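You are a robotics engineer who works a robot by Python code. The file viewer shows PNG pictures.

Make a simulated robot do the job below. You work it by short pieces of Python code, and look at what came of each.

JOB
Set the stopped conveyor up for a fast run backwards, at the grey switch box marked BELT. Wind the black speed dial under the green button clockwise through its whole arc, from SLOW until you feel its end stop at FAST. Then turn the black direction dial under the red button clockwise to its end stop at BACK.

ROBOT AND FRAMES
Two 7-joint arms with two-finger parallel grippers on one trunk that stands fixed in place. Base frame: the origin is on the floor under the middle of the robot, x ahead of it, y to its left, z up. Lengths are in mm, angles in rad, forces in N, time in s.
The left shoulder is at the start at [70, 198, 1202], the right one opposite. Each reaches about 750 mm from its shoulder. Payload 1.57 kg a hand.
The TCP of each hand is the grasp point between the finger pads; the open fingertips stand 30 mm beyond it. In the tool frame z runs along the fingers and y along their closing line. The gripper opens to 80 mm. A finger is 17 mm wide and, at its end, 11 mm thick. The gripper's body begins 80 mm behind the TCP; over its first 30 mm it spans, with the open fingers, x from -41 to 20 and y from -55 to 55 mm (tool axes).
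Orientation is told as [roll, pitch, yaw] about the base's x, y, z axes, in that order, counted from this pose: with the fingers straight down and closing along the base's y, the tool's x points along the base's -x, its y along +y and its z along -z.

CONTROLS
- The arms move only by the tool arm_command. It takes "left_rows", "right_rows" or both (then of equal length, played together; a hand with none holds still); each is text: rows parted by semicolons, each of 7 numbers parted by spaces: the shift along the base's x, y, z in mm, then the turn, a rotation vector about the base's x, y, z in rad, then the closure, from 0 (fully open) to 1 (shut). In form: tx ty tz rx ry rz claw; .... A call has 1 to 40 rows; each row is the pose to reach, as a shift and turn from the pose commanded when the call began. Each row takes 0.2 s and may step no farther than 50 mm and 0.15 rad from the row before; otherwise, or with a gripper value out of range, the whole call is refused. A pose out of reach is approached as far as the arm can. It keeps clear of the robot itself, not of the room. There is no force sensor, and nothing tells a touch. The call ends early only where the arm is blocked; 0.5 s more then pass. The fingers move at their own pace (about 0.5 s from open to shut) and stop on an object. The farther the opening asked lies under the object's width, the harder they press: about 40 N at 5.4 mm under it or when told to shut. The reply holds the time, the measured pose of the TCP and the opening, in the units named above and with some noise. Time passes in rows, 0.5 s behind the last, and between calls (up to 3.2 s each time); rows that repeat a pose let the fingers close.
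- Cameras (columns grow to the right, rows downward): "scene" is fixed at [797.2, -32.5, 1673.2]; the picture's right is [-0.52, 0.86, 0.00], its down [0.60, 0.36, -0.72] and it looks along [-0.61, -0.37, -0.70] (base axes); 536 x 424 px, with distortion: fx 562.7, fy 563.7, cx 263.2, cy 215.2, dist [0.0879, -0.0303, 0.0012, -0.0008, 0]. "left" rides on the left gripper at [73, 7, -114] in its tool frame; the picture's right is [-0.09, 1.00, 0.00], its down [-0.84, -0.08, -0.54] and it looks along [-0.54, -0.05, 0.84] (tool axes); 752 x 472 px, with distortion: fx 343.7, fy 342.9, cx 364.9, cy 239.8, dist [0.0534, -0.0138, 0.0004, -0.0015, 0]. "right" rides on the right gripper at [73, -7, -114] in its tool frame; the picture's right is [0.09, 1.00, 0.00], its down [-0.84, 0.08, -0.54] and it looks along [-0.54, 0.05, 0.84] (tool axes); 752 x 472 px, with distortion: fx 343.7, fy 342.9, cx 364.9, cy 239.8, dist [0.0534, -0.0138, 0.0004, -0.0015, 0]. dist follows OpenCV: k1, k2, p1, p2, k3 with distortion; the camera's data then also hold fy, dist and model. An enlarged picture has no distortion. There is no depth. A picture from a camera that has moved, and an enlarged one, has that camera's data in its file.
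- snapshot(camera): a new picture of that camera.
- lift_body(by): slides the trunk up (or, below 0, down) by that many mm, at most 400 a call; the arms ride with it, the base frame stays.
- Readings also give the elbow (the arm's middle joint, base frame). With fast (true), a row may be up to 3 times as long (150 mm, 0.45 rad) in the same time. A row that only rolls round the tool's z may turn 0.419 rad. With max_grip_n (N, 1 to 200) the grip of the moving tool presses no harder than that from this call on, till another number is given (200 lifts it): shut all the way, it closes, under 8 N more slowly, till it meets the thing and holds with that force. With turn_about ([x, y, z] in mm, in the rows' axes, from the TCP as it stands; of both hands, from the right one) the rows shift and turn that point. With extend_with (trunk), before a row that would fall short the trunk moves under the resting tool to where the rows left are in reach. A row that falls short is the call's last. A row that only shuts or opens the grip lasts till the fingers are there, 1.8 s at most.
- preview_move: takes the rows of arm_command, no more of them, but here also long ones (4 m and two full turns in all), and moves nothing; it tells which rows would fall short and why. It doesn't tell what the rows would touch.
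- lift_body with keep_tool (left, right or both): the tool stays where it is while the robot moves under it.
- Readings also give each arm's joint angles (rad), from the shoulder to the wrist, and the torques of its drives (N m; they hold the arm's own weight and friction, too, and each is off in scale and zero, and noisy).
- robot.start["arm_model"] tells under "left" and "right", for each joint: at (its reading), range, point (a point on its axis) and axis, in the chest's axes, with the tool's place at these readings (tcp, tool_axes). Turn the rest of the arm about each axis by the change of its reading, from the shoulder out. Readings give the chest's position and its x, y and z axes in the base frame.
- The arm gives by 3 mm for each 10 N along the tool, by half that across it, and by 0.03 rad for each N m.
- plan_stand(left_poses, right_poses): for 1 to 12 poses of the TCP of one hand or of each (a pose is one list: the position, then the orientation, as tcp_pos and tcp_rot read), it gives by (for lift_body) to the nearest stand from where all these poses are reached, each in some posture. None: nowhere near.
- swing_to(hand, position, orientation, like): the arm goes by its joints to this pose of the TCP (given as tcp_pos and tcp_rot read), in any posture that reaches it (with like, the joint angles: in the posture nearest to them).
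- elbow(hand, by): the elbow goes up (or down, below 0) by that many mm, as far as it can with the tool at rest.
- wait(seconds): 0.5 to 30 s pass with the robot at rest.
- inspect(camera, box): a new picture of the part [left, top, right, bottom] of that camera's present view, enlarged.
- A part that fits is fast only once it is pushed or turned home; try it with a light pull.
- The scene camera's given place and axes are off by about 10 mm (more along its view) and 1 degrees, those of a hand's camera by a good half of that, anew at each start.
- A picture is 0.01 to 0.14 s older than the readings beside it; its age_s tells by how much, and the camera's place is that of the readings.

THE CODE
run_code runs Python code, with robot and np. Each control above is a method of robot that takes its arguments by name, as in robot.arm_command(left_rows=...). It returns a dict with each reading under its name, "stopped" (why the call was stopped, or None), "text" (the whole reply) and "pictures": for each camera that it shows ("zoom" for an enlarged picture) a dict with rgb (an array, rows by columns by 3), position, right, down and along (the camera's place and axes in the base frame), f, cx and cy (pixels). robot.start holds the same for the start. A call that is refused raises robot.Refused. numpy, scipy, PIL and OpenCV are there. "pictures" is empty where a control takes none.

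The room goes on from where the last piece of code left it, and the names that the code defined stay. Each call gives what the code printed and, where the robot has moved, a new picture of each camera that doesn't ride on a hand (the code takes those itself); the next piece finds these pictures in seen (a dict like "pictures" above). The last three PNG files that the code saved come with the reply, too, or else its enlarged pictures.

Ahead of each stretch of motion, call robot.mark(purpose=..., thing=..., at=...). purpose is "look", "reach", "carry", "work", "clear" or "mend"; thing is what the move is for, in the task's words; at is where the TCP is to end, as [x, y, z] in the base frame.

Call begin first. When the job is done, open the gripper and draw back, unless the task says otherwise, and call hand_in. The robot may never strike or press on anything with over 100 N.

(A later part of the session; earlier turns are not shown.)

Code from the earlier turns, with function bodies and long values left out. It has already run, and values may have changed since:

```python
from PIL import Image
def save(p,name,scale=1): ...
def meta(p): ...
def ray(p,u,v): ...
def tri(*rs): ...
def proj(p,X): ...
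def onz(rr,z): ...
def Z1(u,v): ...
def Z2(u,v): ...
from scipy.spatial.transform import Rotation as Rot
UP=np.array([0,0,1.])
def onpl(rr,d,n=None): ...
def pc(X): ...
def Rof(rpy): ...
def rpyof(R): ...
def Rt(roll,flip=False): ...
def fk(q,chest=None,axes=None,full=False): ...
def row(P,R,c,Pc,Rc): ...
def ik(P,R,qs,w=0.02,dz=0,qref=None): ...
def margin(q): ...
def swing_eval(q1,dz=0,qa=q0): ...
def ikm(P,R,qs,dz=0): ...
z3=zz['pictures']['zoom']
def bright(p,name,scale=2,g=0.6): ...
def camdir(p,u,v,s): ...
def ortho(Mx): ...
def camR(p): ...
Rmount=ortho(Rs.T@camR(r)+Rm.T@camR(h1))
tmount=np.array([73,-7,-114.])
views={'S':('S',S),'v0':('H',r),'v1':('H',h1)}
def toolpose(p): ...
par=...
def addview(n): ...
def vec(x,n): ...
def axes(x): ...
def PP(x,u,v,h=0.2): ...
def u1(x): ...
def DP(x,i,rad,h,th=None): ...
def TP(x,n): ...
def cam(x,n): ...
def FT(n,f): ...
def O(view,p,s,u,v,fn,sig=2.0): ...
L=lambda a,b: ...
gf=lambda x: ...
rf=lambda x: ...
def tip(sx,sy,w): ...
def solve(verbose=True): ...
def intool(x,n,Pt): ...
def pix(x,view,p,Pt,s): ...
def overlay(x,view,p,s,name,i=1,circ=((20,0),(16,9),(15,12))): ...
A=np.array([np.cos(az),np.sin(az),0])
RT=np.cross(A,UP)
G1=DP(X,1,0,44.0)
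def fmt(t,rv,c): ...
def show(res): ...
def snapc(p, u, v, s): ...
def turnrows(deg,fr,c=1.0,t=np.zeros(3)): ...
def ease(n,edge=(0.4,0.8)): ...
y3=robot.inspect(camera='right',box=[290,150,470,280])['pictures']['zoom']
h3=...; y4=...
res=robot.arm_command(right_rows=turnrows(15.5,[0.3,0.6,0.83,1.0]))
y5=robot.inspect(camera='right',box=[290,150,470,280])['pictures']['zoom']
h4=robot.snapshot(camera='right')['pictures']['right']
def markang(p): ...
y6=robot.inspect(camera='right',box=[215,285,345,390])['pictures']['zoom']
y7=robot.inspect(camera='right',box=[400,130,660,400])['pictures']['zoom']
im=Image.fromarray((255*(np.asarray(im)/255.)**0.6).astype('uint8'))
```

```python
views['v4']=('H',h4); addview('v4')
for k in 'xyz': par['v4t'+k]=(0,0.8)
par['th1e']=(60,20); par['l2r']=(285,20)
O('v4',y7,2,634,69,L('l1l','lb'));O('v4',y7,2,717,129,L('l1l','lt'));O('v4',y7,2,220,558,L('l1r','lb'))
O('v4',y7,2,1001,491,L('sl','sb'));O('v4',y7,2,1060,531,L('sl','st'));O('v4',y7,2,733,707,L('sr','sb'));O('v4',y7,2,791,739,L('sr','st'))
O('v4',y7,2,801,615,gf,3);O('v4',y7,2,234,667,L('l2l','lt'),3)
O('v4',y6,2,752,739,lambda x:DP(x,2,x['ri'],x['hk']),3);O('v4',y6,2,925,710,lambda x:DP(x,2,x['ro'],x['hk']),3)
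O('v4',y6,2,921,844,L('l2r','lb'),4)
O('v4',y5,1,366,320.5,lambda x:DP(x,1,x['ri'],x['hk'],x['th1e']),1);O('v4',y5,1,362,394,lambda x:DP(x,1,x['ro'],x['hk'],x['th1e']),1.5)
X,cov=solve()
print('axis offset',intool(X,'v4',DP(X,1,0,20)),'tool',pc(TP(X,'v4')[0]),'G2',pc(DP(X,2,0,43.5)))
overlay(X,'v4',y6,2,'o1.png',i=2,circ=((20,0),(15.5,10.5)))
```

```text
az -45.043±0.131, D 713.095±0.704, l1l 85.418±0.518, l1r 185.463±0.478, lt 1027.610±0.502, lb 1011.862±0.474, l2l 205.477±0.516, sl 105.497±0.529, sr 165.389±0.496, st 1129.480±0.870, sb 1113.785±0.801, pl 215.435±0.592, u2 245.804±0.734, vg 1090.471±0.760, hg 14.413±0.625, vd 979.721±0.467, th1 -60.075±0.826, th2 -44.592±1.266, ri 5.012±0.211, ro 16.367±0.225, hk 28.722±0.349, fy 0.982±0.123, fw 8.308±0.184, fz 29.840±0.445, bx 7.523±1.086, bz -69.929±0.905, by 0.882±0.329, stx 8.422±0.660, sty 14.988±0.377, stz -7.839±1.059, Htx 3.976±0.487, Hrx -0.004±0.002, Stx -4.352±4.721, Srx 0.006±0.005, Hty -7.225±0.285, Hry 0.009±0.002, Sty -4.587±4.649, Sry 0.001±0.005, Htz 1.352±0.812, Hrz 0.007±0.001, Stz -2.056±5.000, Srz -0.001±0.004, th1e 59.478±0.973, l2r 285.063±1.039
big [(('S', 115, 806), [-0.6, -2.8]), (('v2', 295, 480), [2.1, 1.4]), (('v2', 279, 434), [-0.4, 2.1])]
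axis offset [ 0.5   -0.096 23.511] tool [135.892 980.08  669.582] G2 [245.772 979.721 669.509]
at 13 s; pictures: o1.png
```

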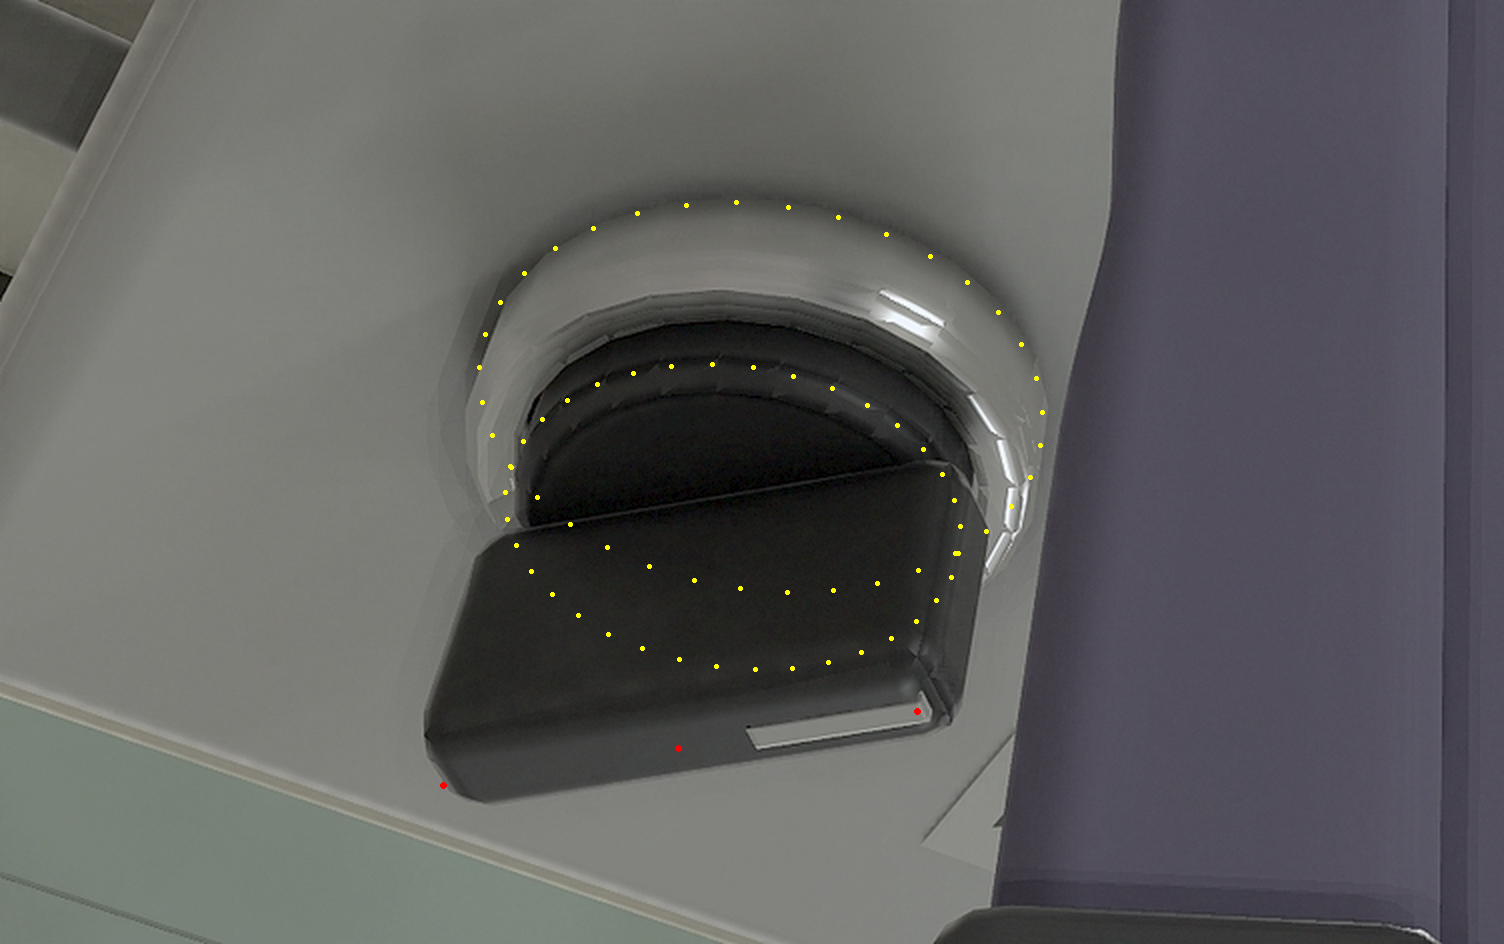

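```python
Pnow=TP(X,'v4')[0]
G2=DP(X,2,0,43.5)
back=24.0
rowsA=[fmt([0,0,0],[0,0,0],0.68)]+[fmt(-A*back*f,[0,0,0],0.68) for f in (0.3,0.7,1.0)]
dl=RT*110.0+UP*(-0.2); droll=-108.6
fr=ease(15,edge=(0.5,0.9))
rowsB=[]
for i,f in enumerate(fr):
    dep=-10*np.sin(np.pi*min(1,f))**0.7 if f<0.999 else 0
    rowsB.append((dl*f+A*dep,A*np.radians(droll)*f))
for f in (0.35,0.68,0.9,1.0): rowsB.append((dl+A*back*f,A*np.radians(droll)))
print(max(np.linalg.norm(b[1]-a[1]) for a,b in zip(rowsB,rowsB[1:])))
print(robot.preview_move(right_rows=';'.join(rowsA+[fmt(t-A*back,rv,0.68) for t,rv in rowsB]))['text'])
robot.mark(purpose='clear',thing='black speed dial',at=(Pnow-A*back).round(1).tolist())
res=robot.arm_command(right_rows=';'.join(rowsA)); show(res)
h5=robot.snapshot(camera='right')['pictures']['right']
y8=robot.inspect(camera='right',box=[290,120,470,250])['pictures']['zoom']; bright(y8,'y8.png',1)
if res['stopped'] is None and res['right_gripper_width']>20:
    robot.mark(purpose='reach',thing='black direction dial',at=G2.round(1).tolist())
    res=robot.arm_command(right_rows=';'.join(fmt(t,rv,0.68) for t,rv in rowsB)); show(res)
    h6=robot.snapshot(camera='right')['pictures']['right']; save(h6,'h6.png',1.5)
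    y9=robot.inspect(camera='right',box=[290,150,470,280])['pictures']['zoom']; bright(y9,'y9.png',2)
```

```text
0.13734982374390167
every row is in reach
t 14.6 stopped None P [ 362.4 -551.3  981.5] panel [133.572 981.5   646.083] roll 63.59 tilt [ 0.003  0.003 -0.003] w 26.0 
 q [2.939, 1.269, 2.396, 2.14, 2.71, 1.484, 0.497] tau [3.69, -7.72, 3.42, -1.25, -0.56, 0.65, -0.09]
t 18.7 stopped None P [ 299.1 -647.6  978.4] panel [246.427 978.4   669.418] roll -44.79 tilt [-0.002 -0.002  0.002] w 26.0 
 q [2.59, 1.133, 2.347, 1.904, 2.669, 1.461, -0.911] tau [3.73, -8.72, 0.8, -2.02, -0.19, 0.74, -0.03]
at 19 s; pictures: scene, y8.png, h6.png, y9.png
```

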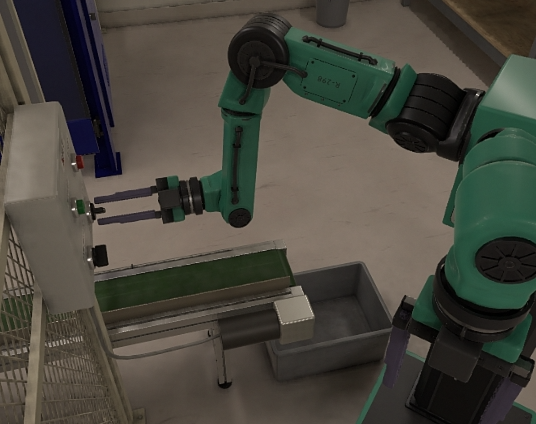

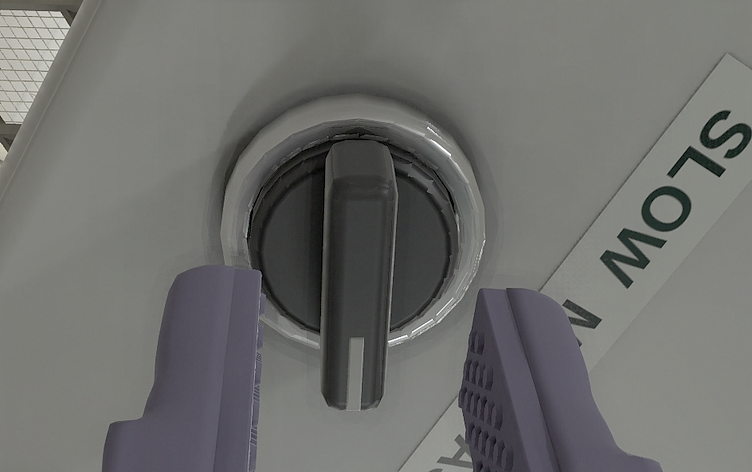

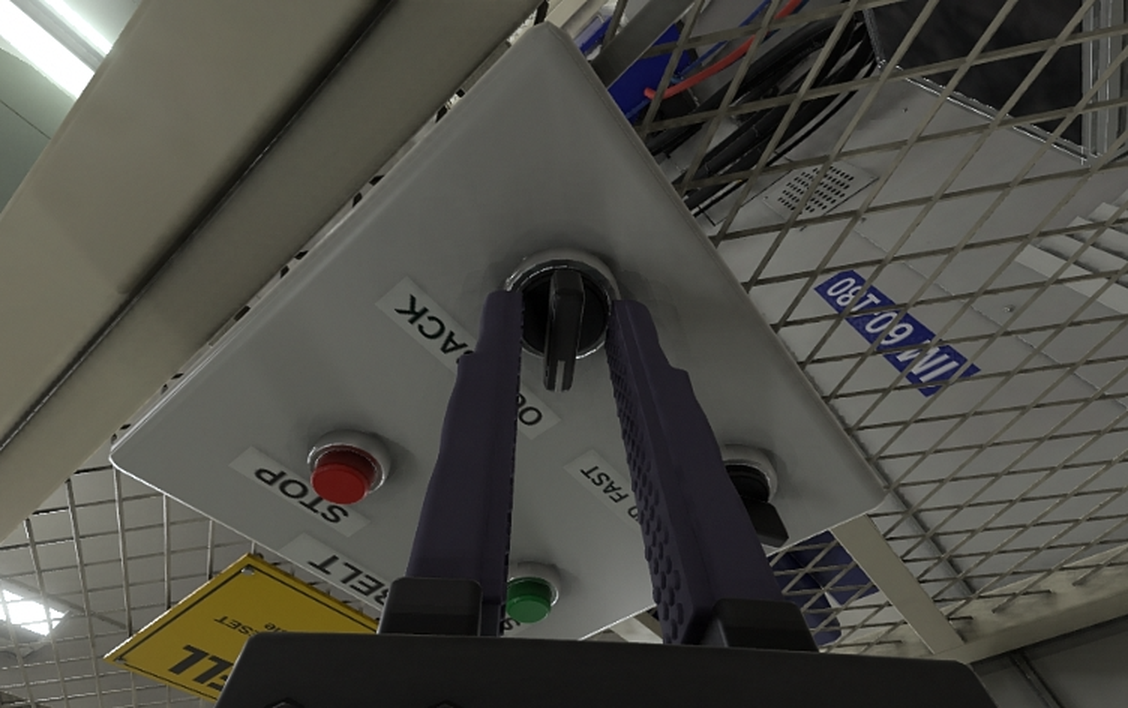

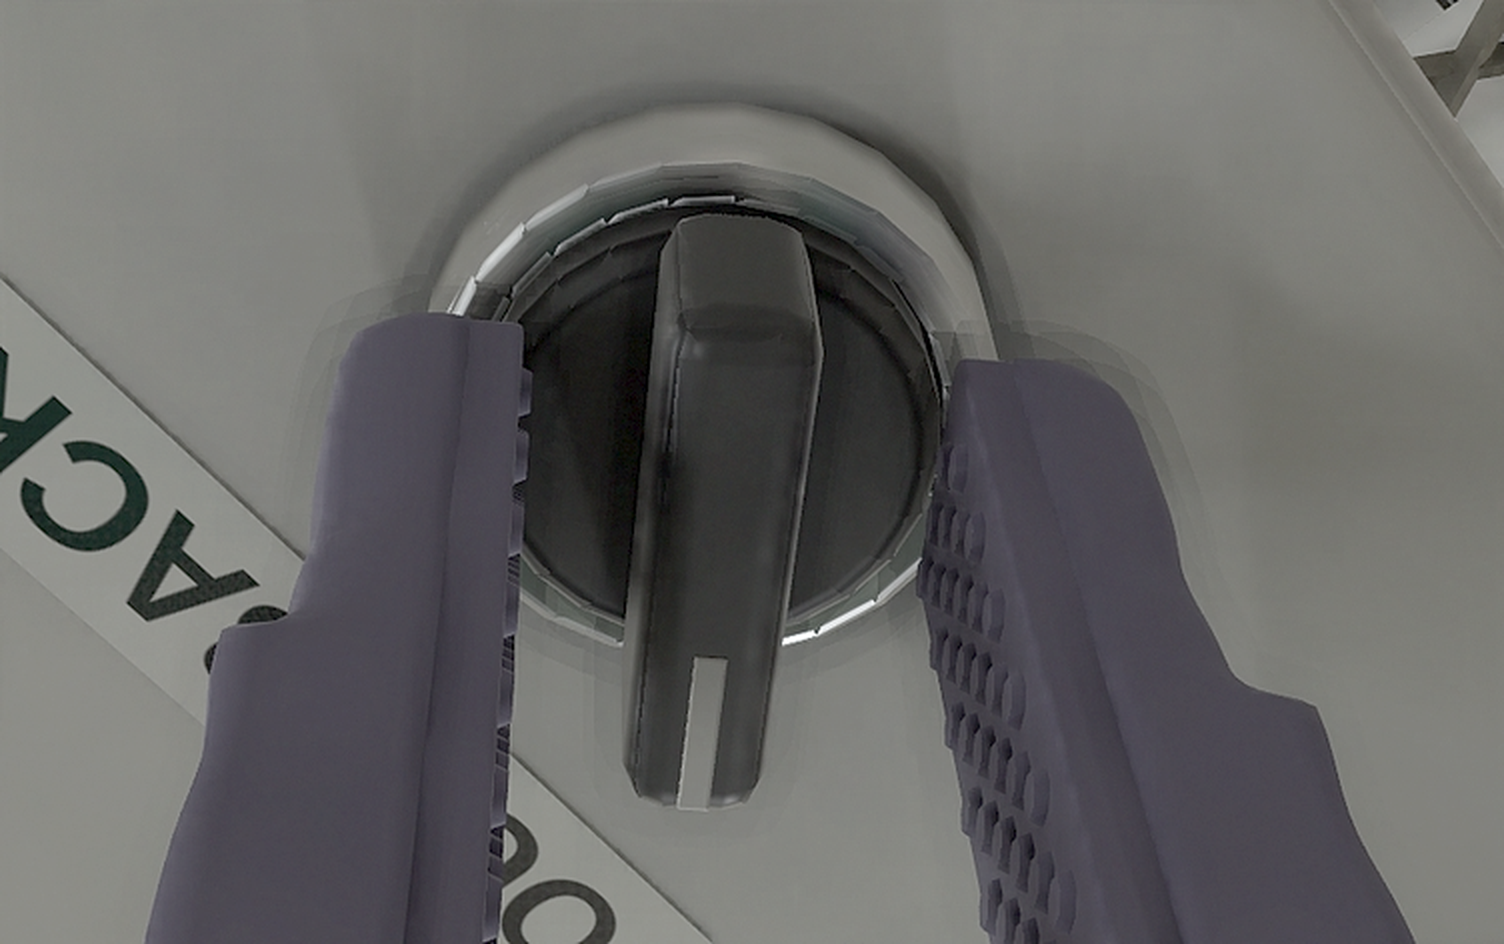

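```python
def markpose(p,s,pin,pout,x=None):
    x=X if x is None else x
    Rm_=Rmount@Rot.from_rotvec(vec(x,'Hr')).as_matrix(); o=tmount+vec(x,'Ht'); out=[]
    for u,v in (pin,pout):
        d=Rm_@np.r_[camdir(p,u,v,s),1]; out.append(o+d*(zk-o[2])/d[2])
    e=(out[1]-out[0]); e/=np.linalg.norm(e)
    return out[0]-e*x['ri'], np.degrees(np.arctan2(-e[1],-e[0]))
zk=15.0
c,ang=markpose(y9,2,(710,658),(693,806)); print(c,ang)
Pm,Rm,ro=show(res)
corr=Rm@np.array([c[0],c[1],0]); print(corr)
assert np.linalg.norm(corr)<2.5
robot.mark(purpose='work',thing='black direction dial',at=G2.round(1).tolist())
res=robot.arm_command(right_rows=fmt(corr,[0,0,0],0.78)+';'+fmt(corr,[0,0,0],1.0),max_grip_n=20); show(res)
ya=robot.inspect(camera='right',box=[290,150,470,280])['pictures']['zoom']; bright(ya,'ya.png',1)
if 6<res['right_gripper_width']<14:
    res=robot.arm_command(right_rows=turnrows(82,ease(12))); show(res)
    h7=robot.snapshot(camera='right')['pictures']['right']; save(h7,'h7.png',1.5)
    yb=robot.inspect(camera='right',box=[290,150,470,280])['pictures']['zoom']; bright(yb,'yb.png',1)
    print(markang(ya),markang(yb))
```

```text
[-0.982 -1.091 15.   ] -0.4888252102757894
t 18.7 stopped None P [ 299.1 -647.6  978.4] panel [246.427 978.4   669.418] roll -44.79 tilt [-0.002 -0.002  0.002] w 26.0 
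 q [2.59, 1.133, 2.347, 1.904, 2.669, 1.461, -0.911] tau [3.73, -8.72, 0.8, -2.02, -0.19, 0.74, -0.03]
[-0.06  -0.057  1.465]
t 20.4 stopped None P [ 301.3 -646.9  980.5] panel [244.376 980.5   670.479] roll -44.97 tilt [-0.001 -0.001 -0.003] w 9.1 
 q [2.594, 1.122, 2.342, 1.911, 2.674, 1.459, -0.909] tau [3.56, -8.78, 0.33, -2.79, -0.01, 1.33, -0.07]
t 23.2 stopped None P [ 301.6 -646.7  980.6] panel [244.023 980.6   670.549] roll 37.46 tilt [ 0.005  0.005 -0.007] w 9.1 
 q [2.796, 1.164, 2.21, 1.929, 2.609, 1.41, 0.461] tau [4.12, -11.16, 1.5, -3.99, -0.09, 2.03, -0.04]
(np.float64(-9.74), np.float64(357.51)) (np.float64(-8.73), np.float64(359.56))
at 23 s; pictures: scene, ya.png, h7.png, yb.png
```

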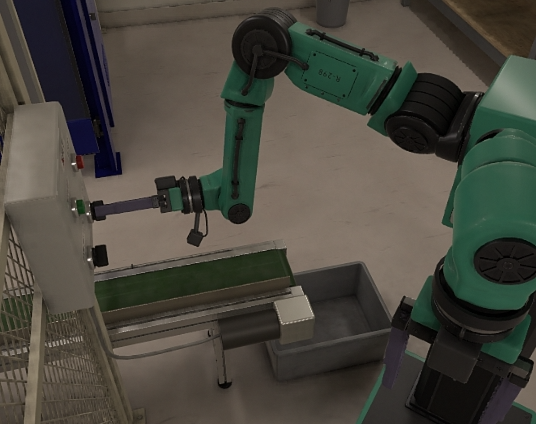

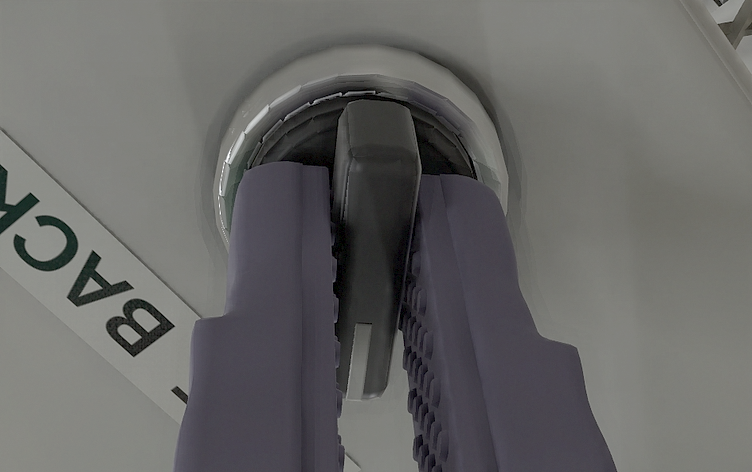

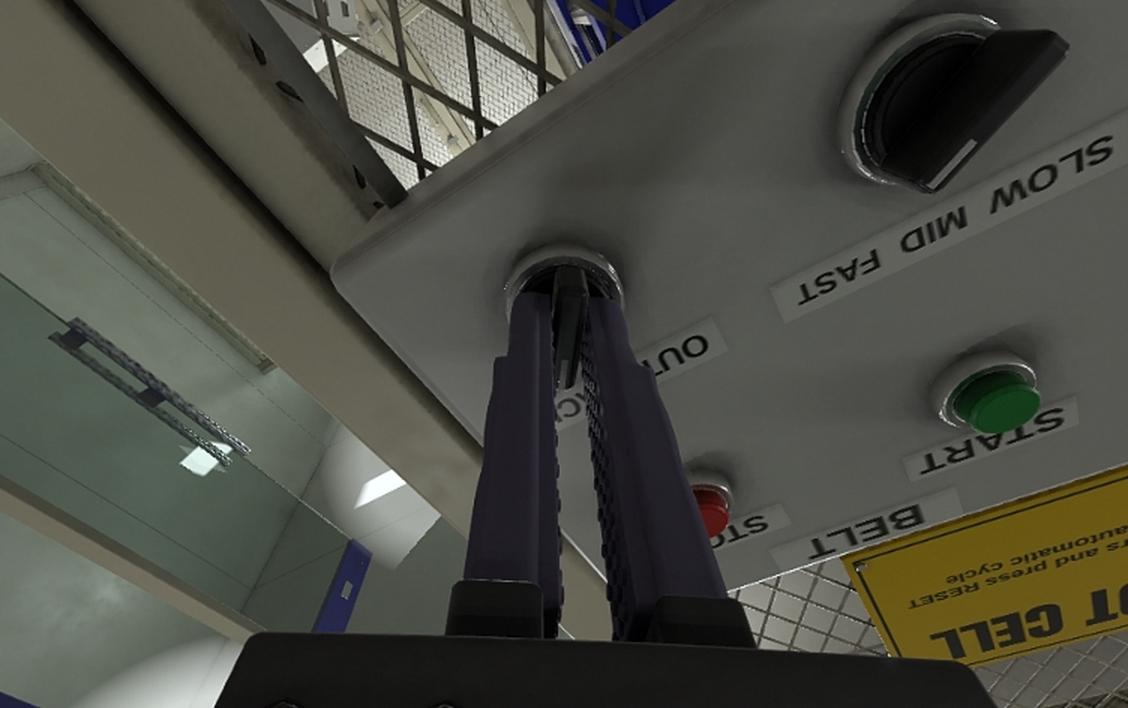

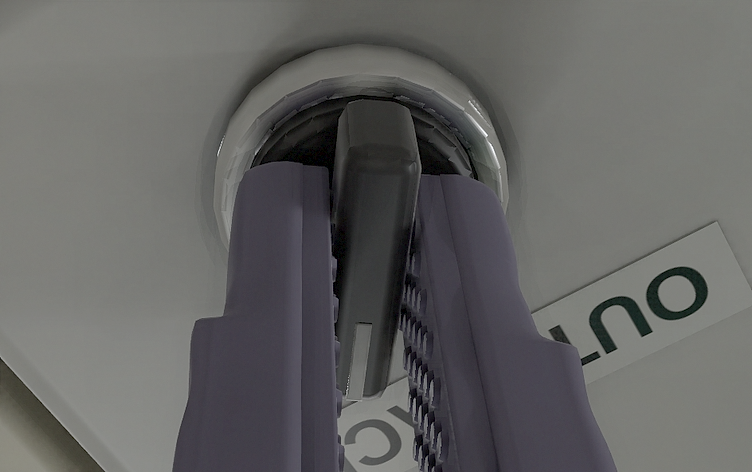

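```python
res=robot.arm_command(right_rows=turnrows(11.5,[0.3,0.6,0.83,1.0],t=np.array([0,0,-0.5]))); show(res)
yc=robot.inspect(camera='right',box=[290,150,470,280])['pictures']['zoom']; bright(yc,'yc.png',1)
h8=robot.snapshot(camera='right')['pictures']['right']; save(h8,'h8.png',1.5)
print(markang(yc))
```

```text
t 24.3 stopped None P [ 301.4 -646.8  980.8] panel [244.235 980.8   670.479] roll 47.71 tilt [ 0.003  0.003 -0.006] w 9.9 
 q [2.831, 1.173, 2.185, 1.927, 2.597, 1.401, 0.632] tau [3.75, -10.21, 2.23, -3.52, -0.01, 1.79, 0.36]
(np.float64(-3.86), np.float64(363.96))
at 24 s; pictures: scene, yc.png, h8.png
```

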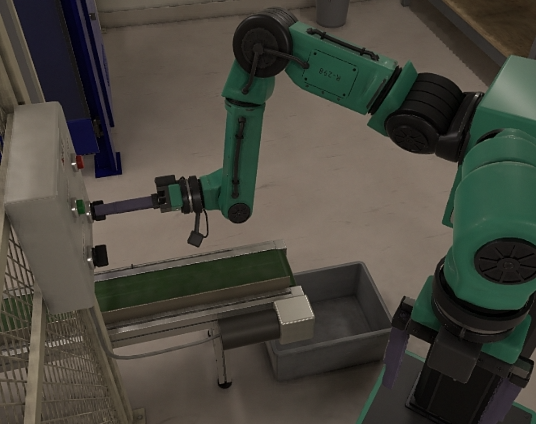

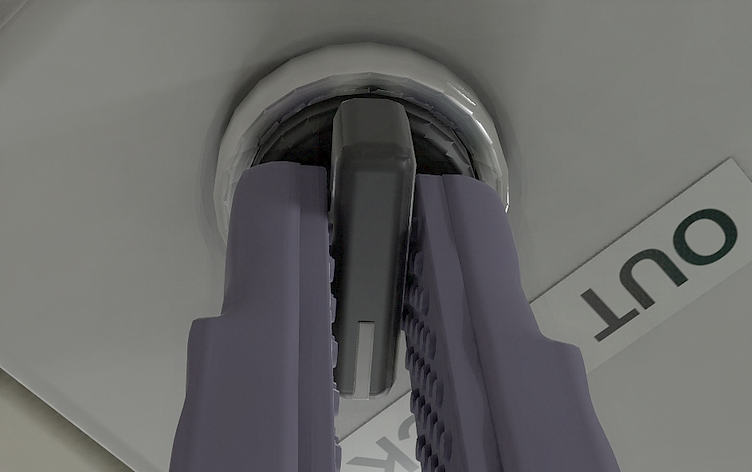

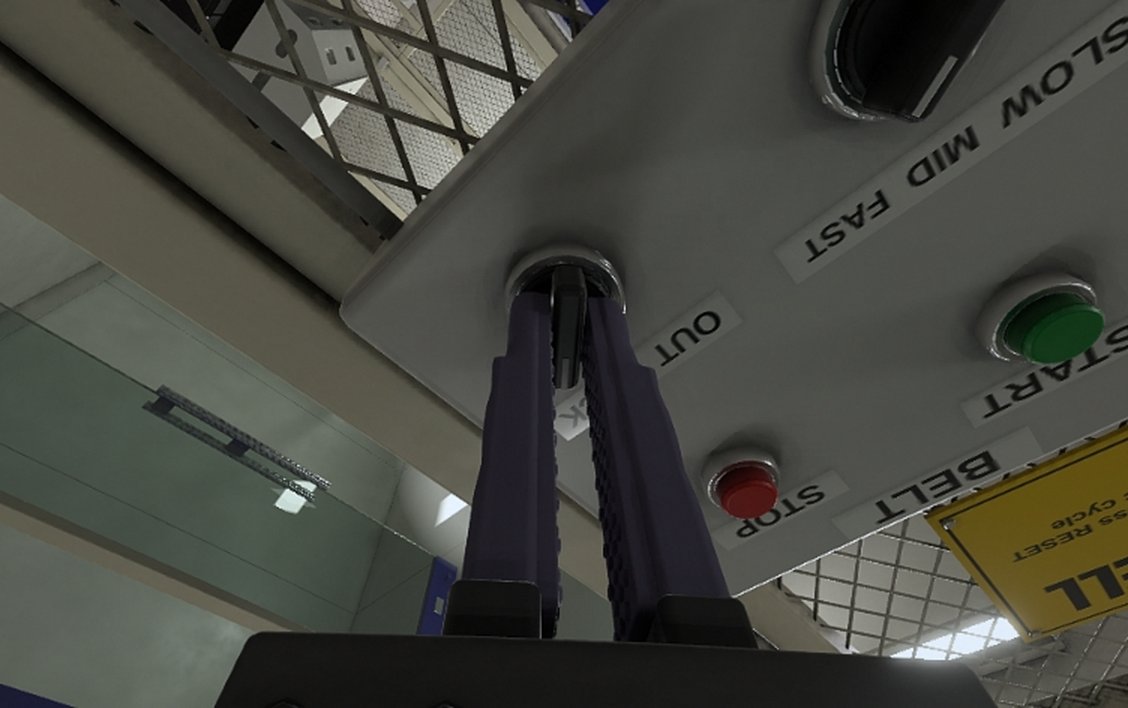

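```python
Pm,Rm,ro=show(res)
B=115.0
rows=[fmt([0,0,0],[0,0,0],0.68)]+[fmt(-A*B*f,[0,0,0],c) for f,c in zip((0.07,0.22,0.44,0.66,0.84,0.95,1.0),(0.6,0.45,0.25,0.05,0,0,0))]
print(robot.preview_move(right_rows=';'.join(rows))['text'])
robot.mark(purpose='clear',thing='black direction dial',at=(Pm-A*B).round(1).tolist())
res=robot.arm_command(right_rows=';'.join(rows)); show(res)
h9=robot.snapshot(camera='right')['pictures']['right']; save(h9,'h9.png',1.5)
yd=robot.inspect(camera='right',box=[290,70,490,195])['pictures']['zoom']; bright(yd,'yd.png',2)
ye=robot.inspect(camera='right',box=[420,0,660,150])['pictures']['zoom']; bright(ye,'ye.png',2)
```

```text
t 24.3 stopped None P [ 301.4 -646.8  980.8] panel [244.235 980.8   670.479] roll 47.71 tilt [ 0.003  0.003 -0.006] w 9.9 
 q [2.831, 1.173, 2.185, 1.927, 2.597, 1.401, 0.632] tau [3.75, -10.21, 2.23, -3.52, -0.01, 1.79, 0.36]
every row is in reach
t 26.4 stopped None P [ 218.8 -565.6  980.1] panel [245.225 980.1   554.655] roll 48.92 tilt [-0.003 -0.003 -0.007] w 79.8 
 q [2.735, 1.134, 2.039, 2.278, 2.532, 1.808, 0.661] tau [1.57, -7.34, 0.39, -0.83, -0.09, 0.85, -0.04]
at 26 s; pictures: scene, h9.png, yd.png, ye.png
```

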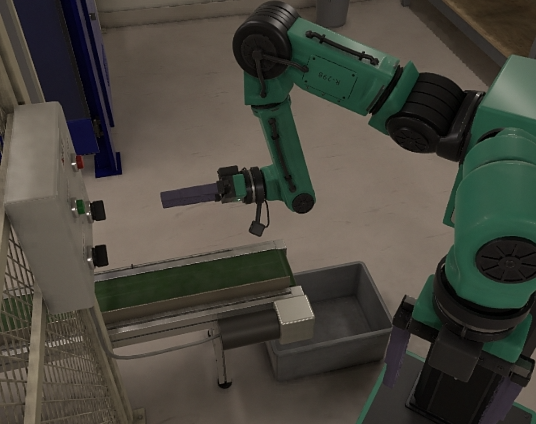

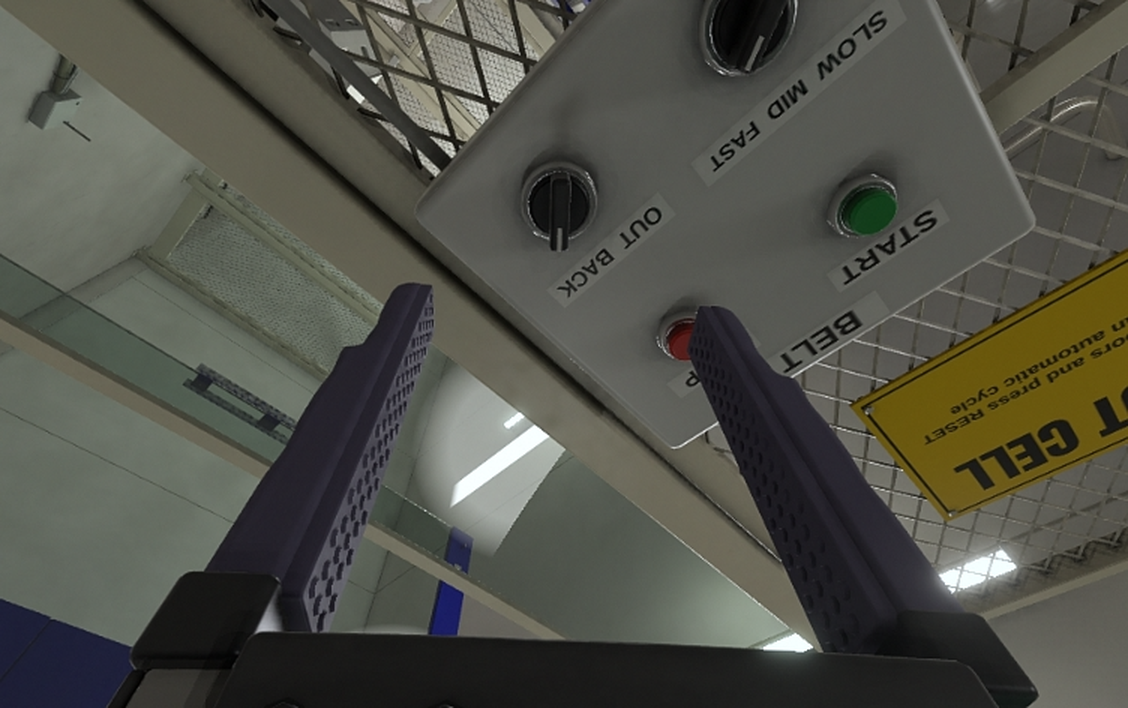

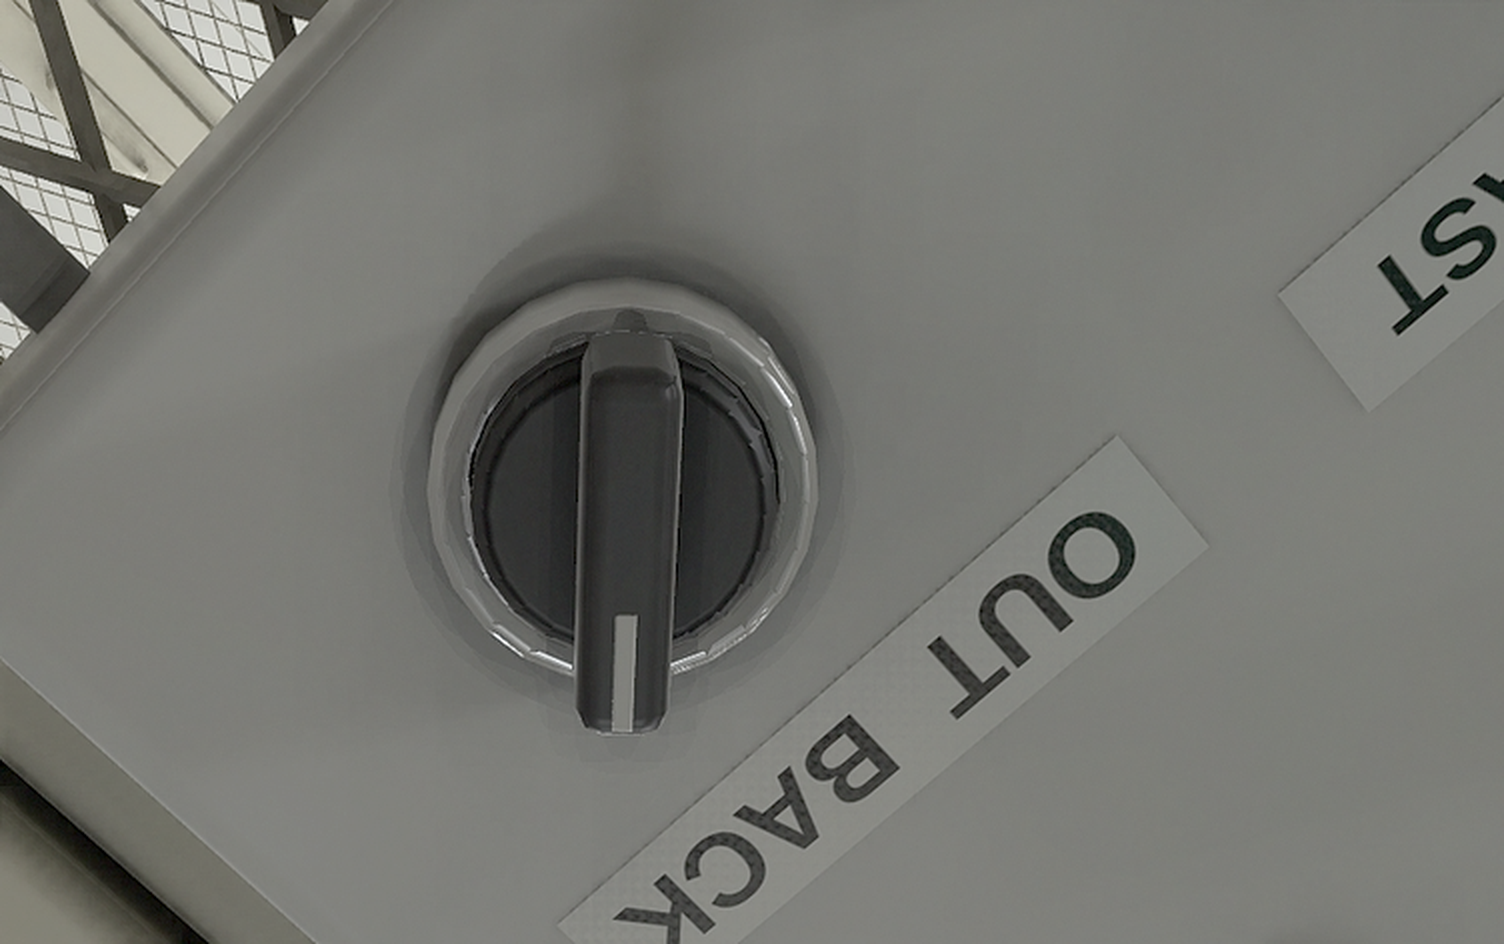

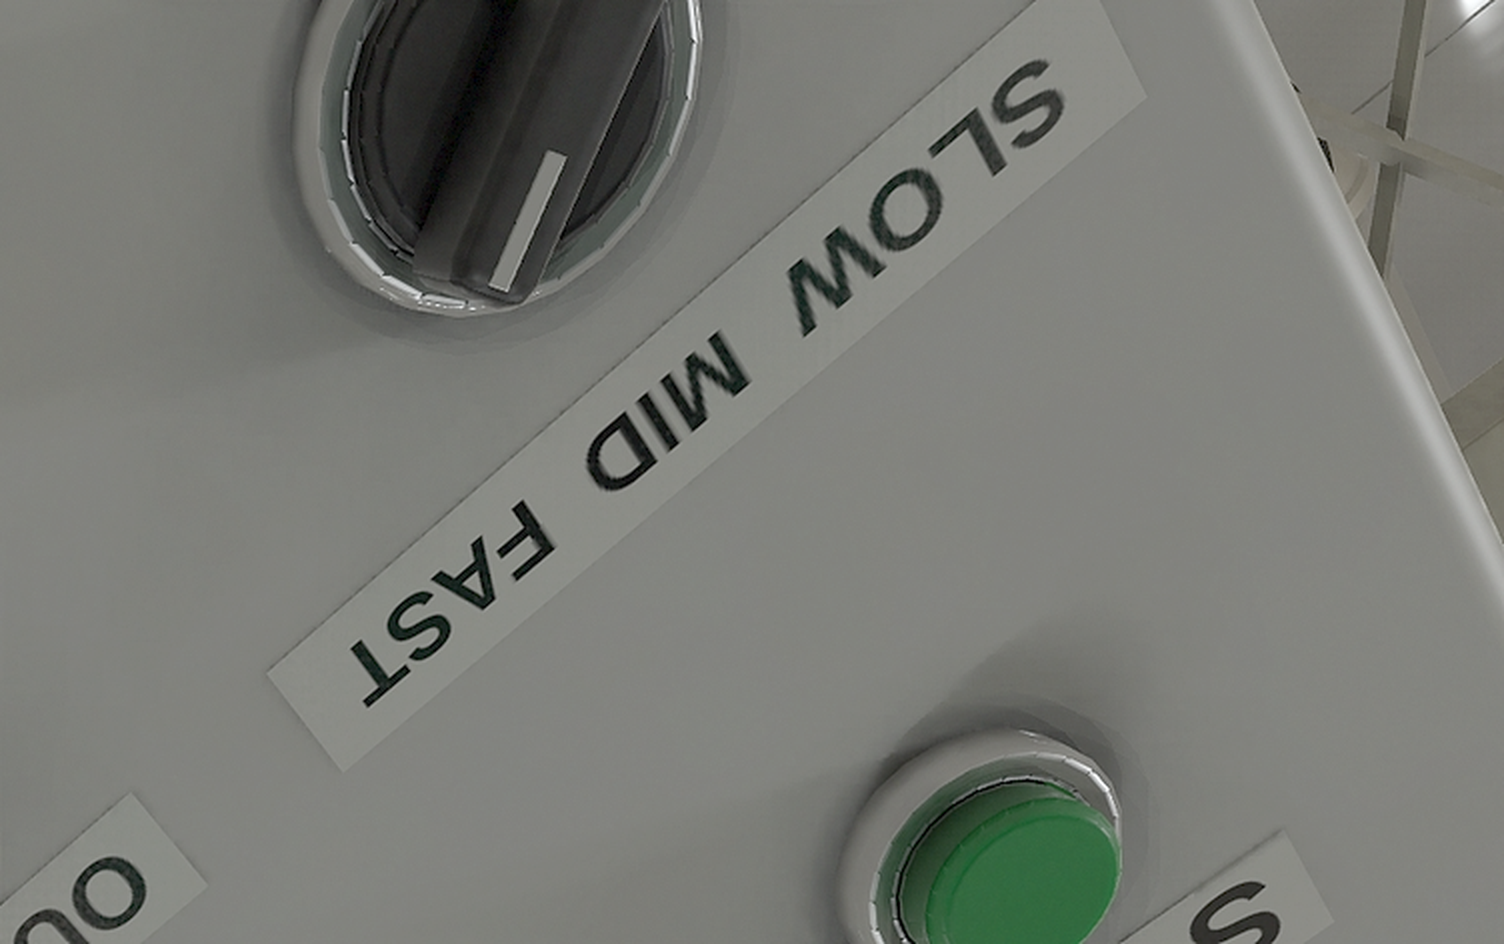

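```python
views['v9']=('H',h9); addview('v9')
o,Rc9=cam({**X,**{k:0 for k in par if k.startswith('v9')}},'v9')
def onp(p,u,v,h):
    d=Rc9@np.r_[camdir(p,u,v,2),1]; return onpl((o,d),X['D']-h)
def ang(p,a,b,h):
    e=onp(p,*b,h)-onp(p,*a,h); return np.degrees(np.arctan2(e@RT,e[2]))
print('speed',ang(ye,(556,153),(499,289),X['hk']),'dir',ang(yd,(626,616),(622,730),X['hk']),'label',ang(ye,(1146,97),(343,771),0))
```

```text
speed 58.82148349971596 dir 44.87495300318072 label 90.03294600996931
at 26 s; pictures: none, as the robot has not moved
```

```python
def lineang(p,o,Rc_,a,b,s,hw=9):
    g=np.asarray(p['rgb']).astype(float).mean(2); a=np.array(a)/s; b=np.array(b)/s; pts=[]
    for v in range(int(a[1])+4,int(b[1])-3):
        uc=int(round(a[0]+(b[0]-a[0])*(v-a[1])/(b[1]-a[1]))); seg=g[v,uc-hw:uc+hw+1]
        bg=np.percentile(seg,15); top=np.percentile(seg,80); w=np.clip((seg-bg)/(top-bg)*1.4-0.3,0,1)
        u=uc-hw+(w*np.arange(len(seg))).sum()/w.sum()
        d=Rc_@np.r_[camdir(p,u,v,1),1]; Q=onpl((o,d),X['D']-X['hk']); pts.append([Q@RT,Q[2]])
    pts=np.array(pts); e=np.linalg.svd(pts-pts.mean(0))[2][0]; e*=np.sign(e@(pts[-1]-pts[0]))
    return round(np.degrees(np.arctan2(e[0],e[1])),2)
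views['v5']=('H',h5); addview('v5')
X0={**{k:0 for k in par},**X}
print('speed now',lineang(ye,o,Rc9,(556,153),(499,289),2,11),'dir now',lineang(yd,o,Rc9,(626,616),(622,730),2,11))
print('speed after release',lineang(y8,*cam(X0,'v5'),(357,338),(354,408),1,13),'held on the stop',lineang(y5,*cam(X0,'v4'),(366,321),(362,394),1,14),'start',lineang(z3,*cam(X0,'v1'),(737,644),(717,802),2,14))
```

```text
speed now 60.02 dir now 45.08
speed after release 60.02 held on the stop 60.07 start -59.86
at 26 s; pictures: none, as the robot has not moved
```

Request:
hand_in()

```text
Handed in.
```

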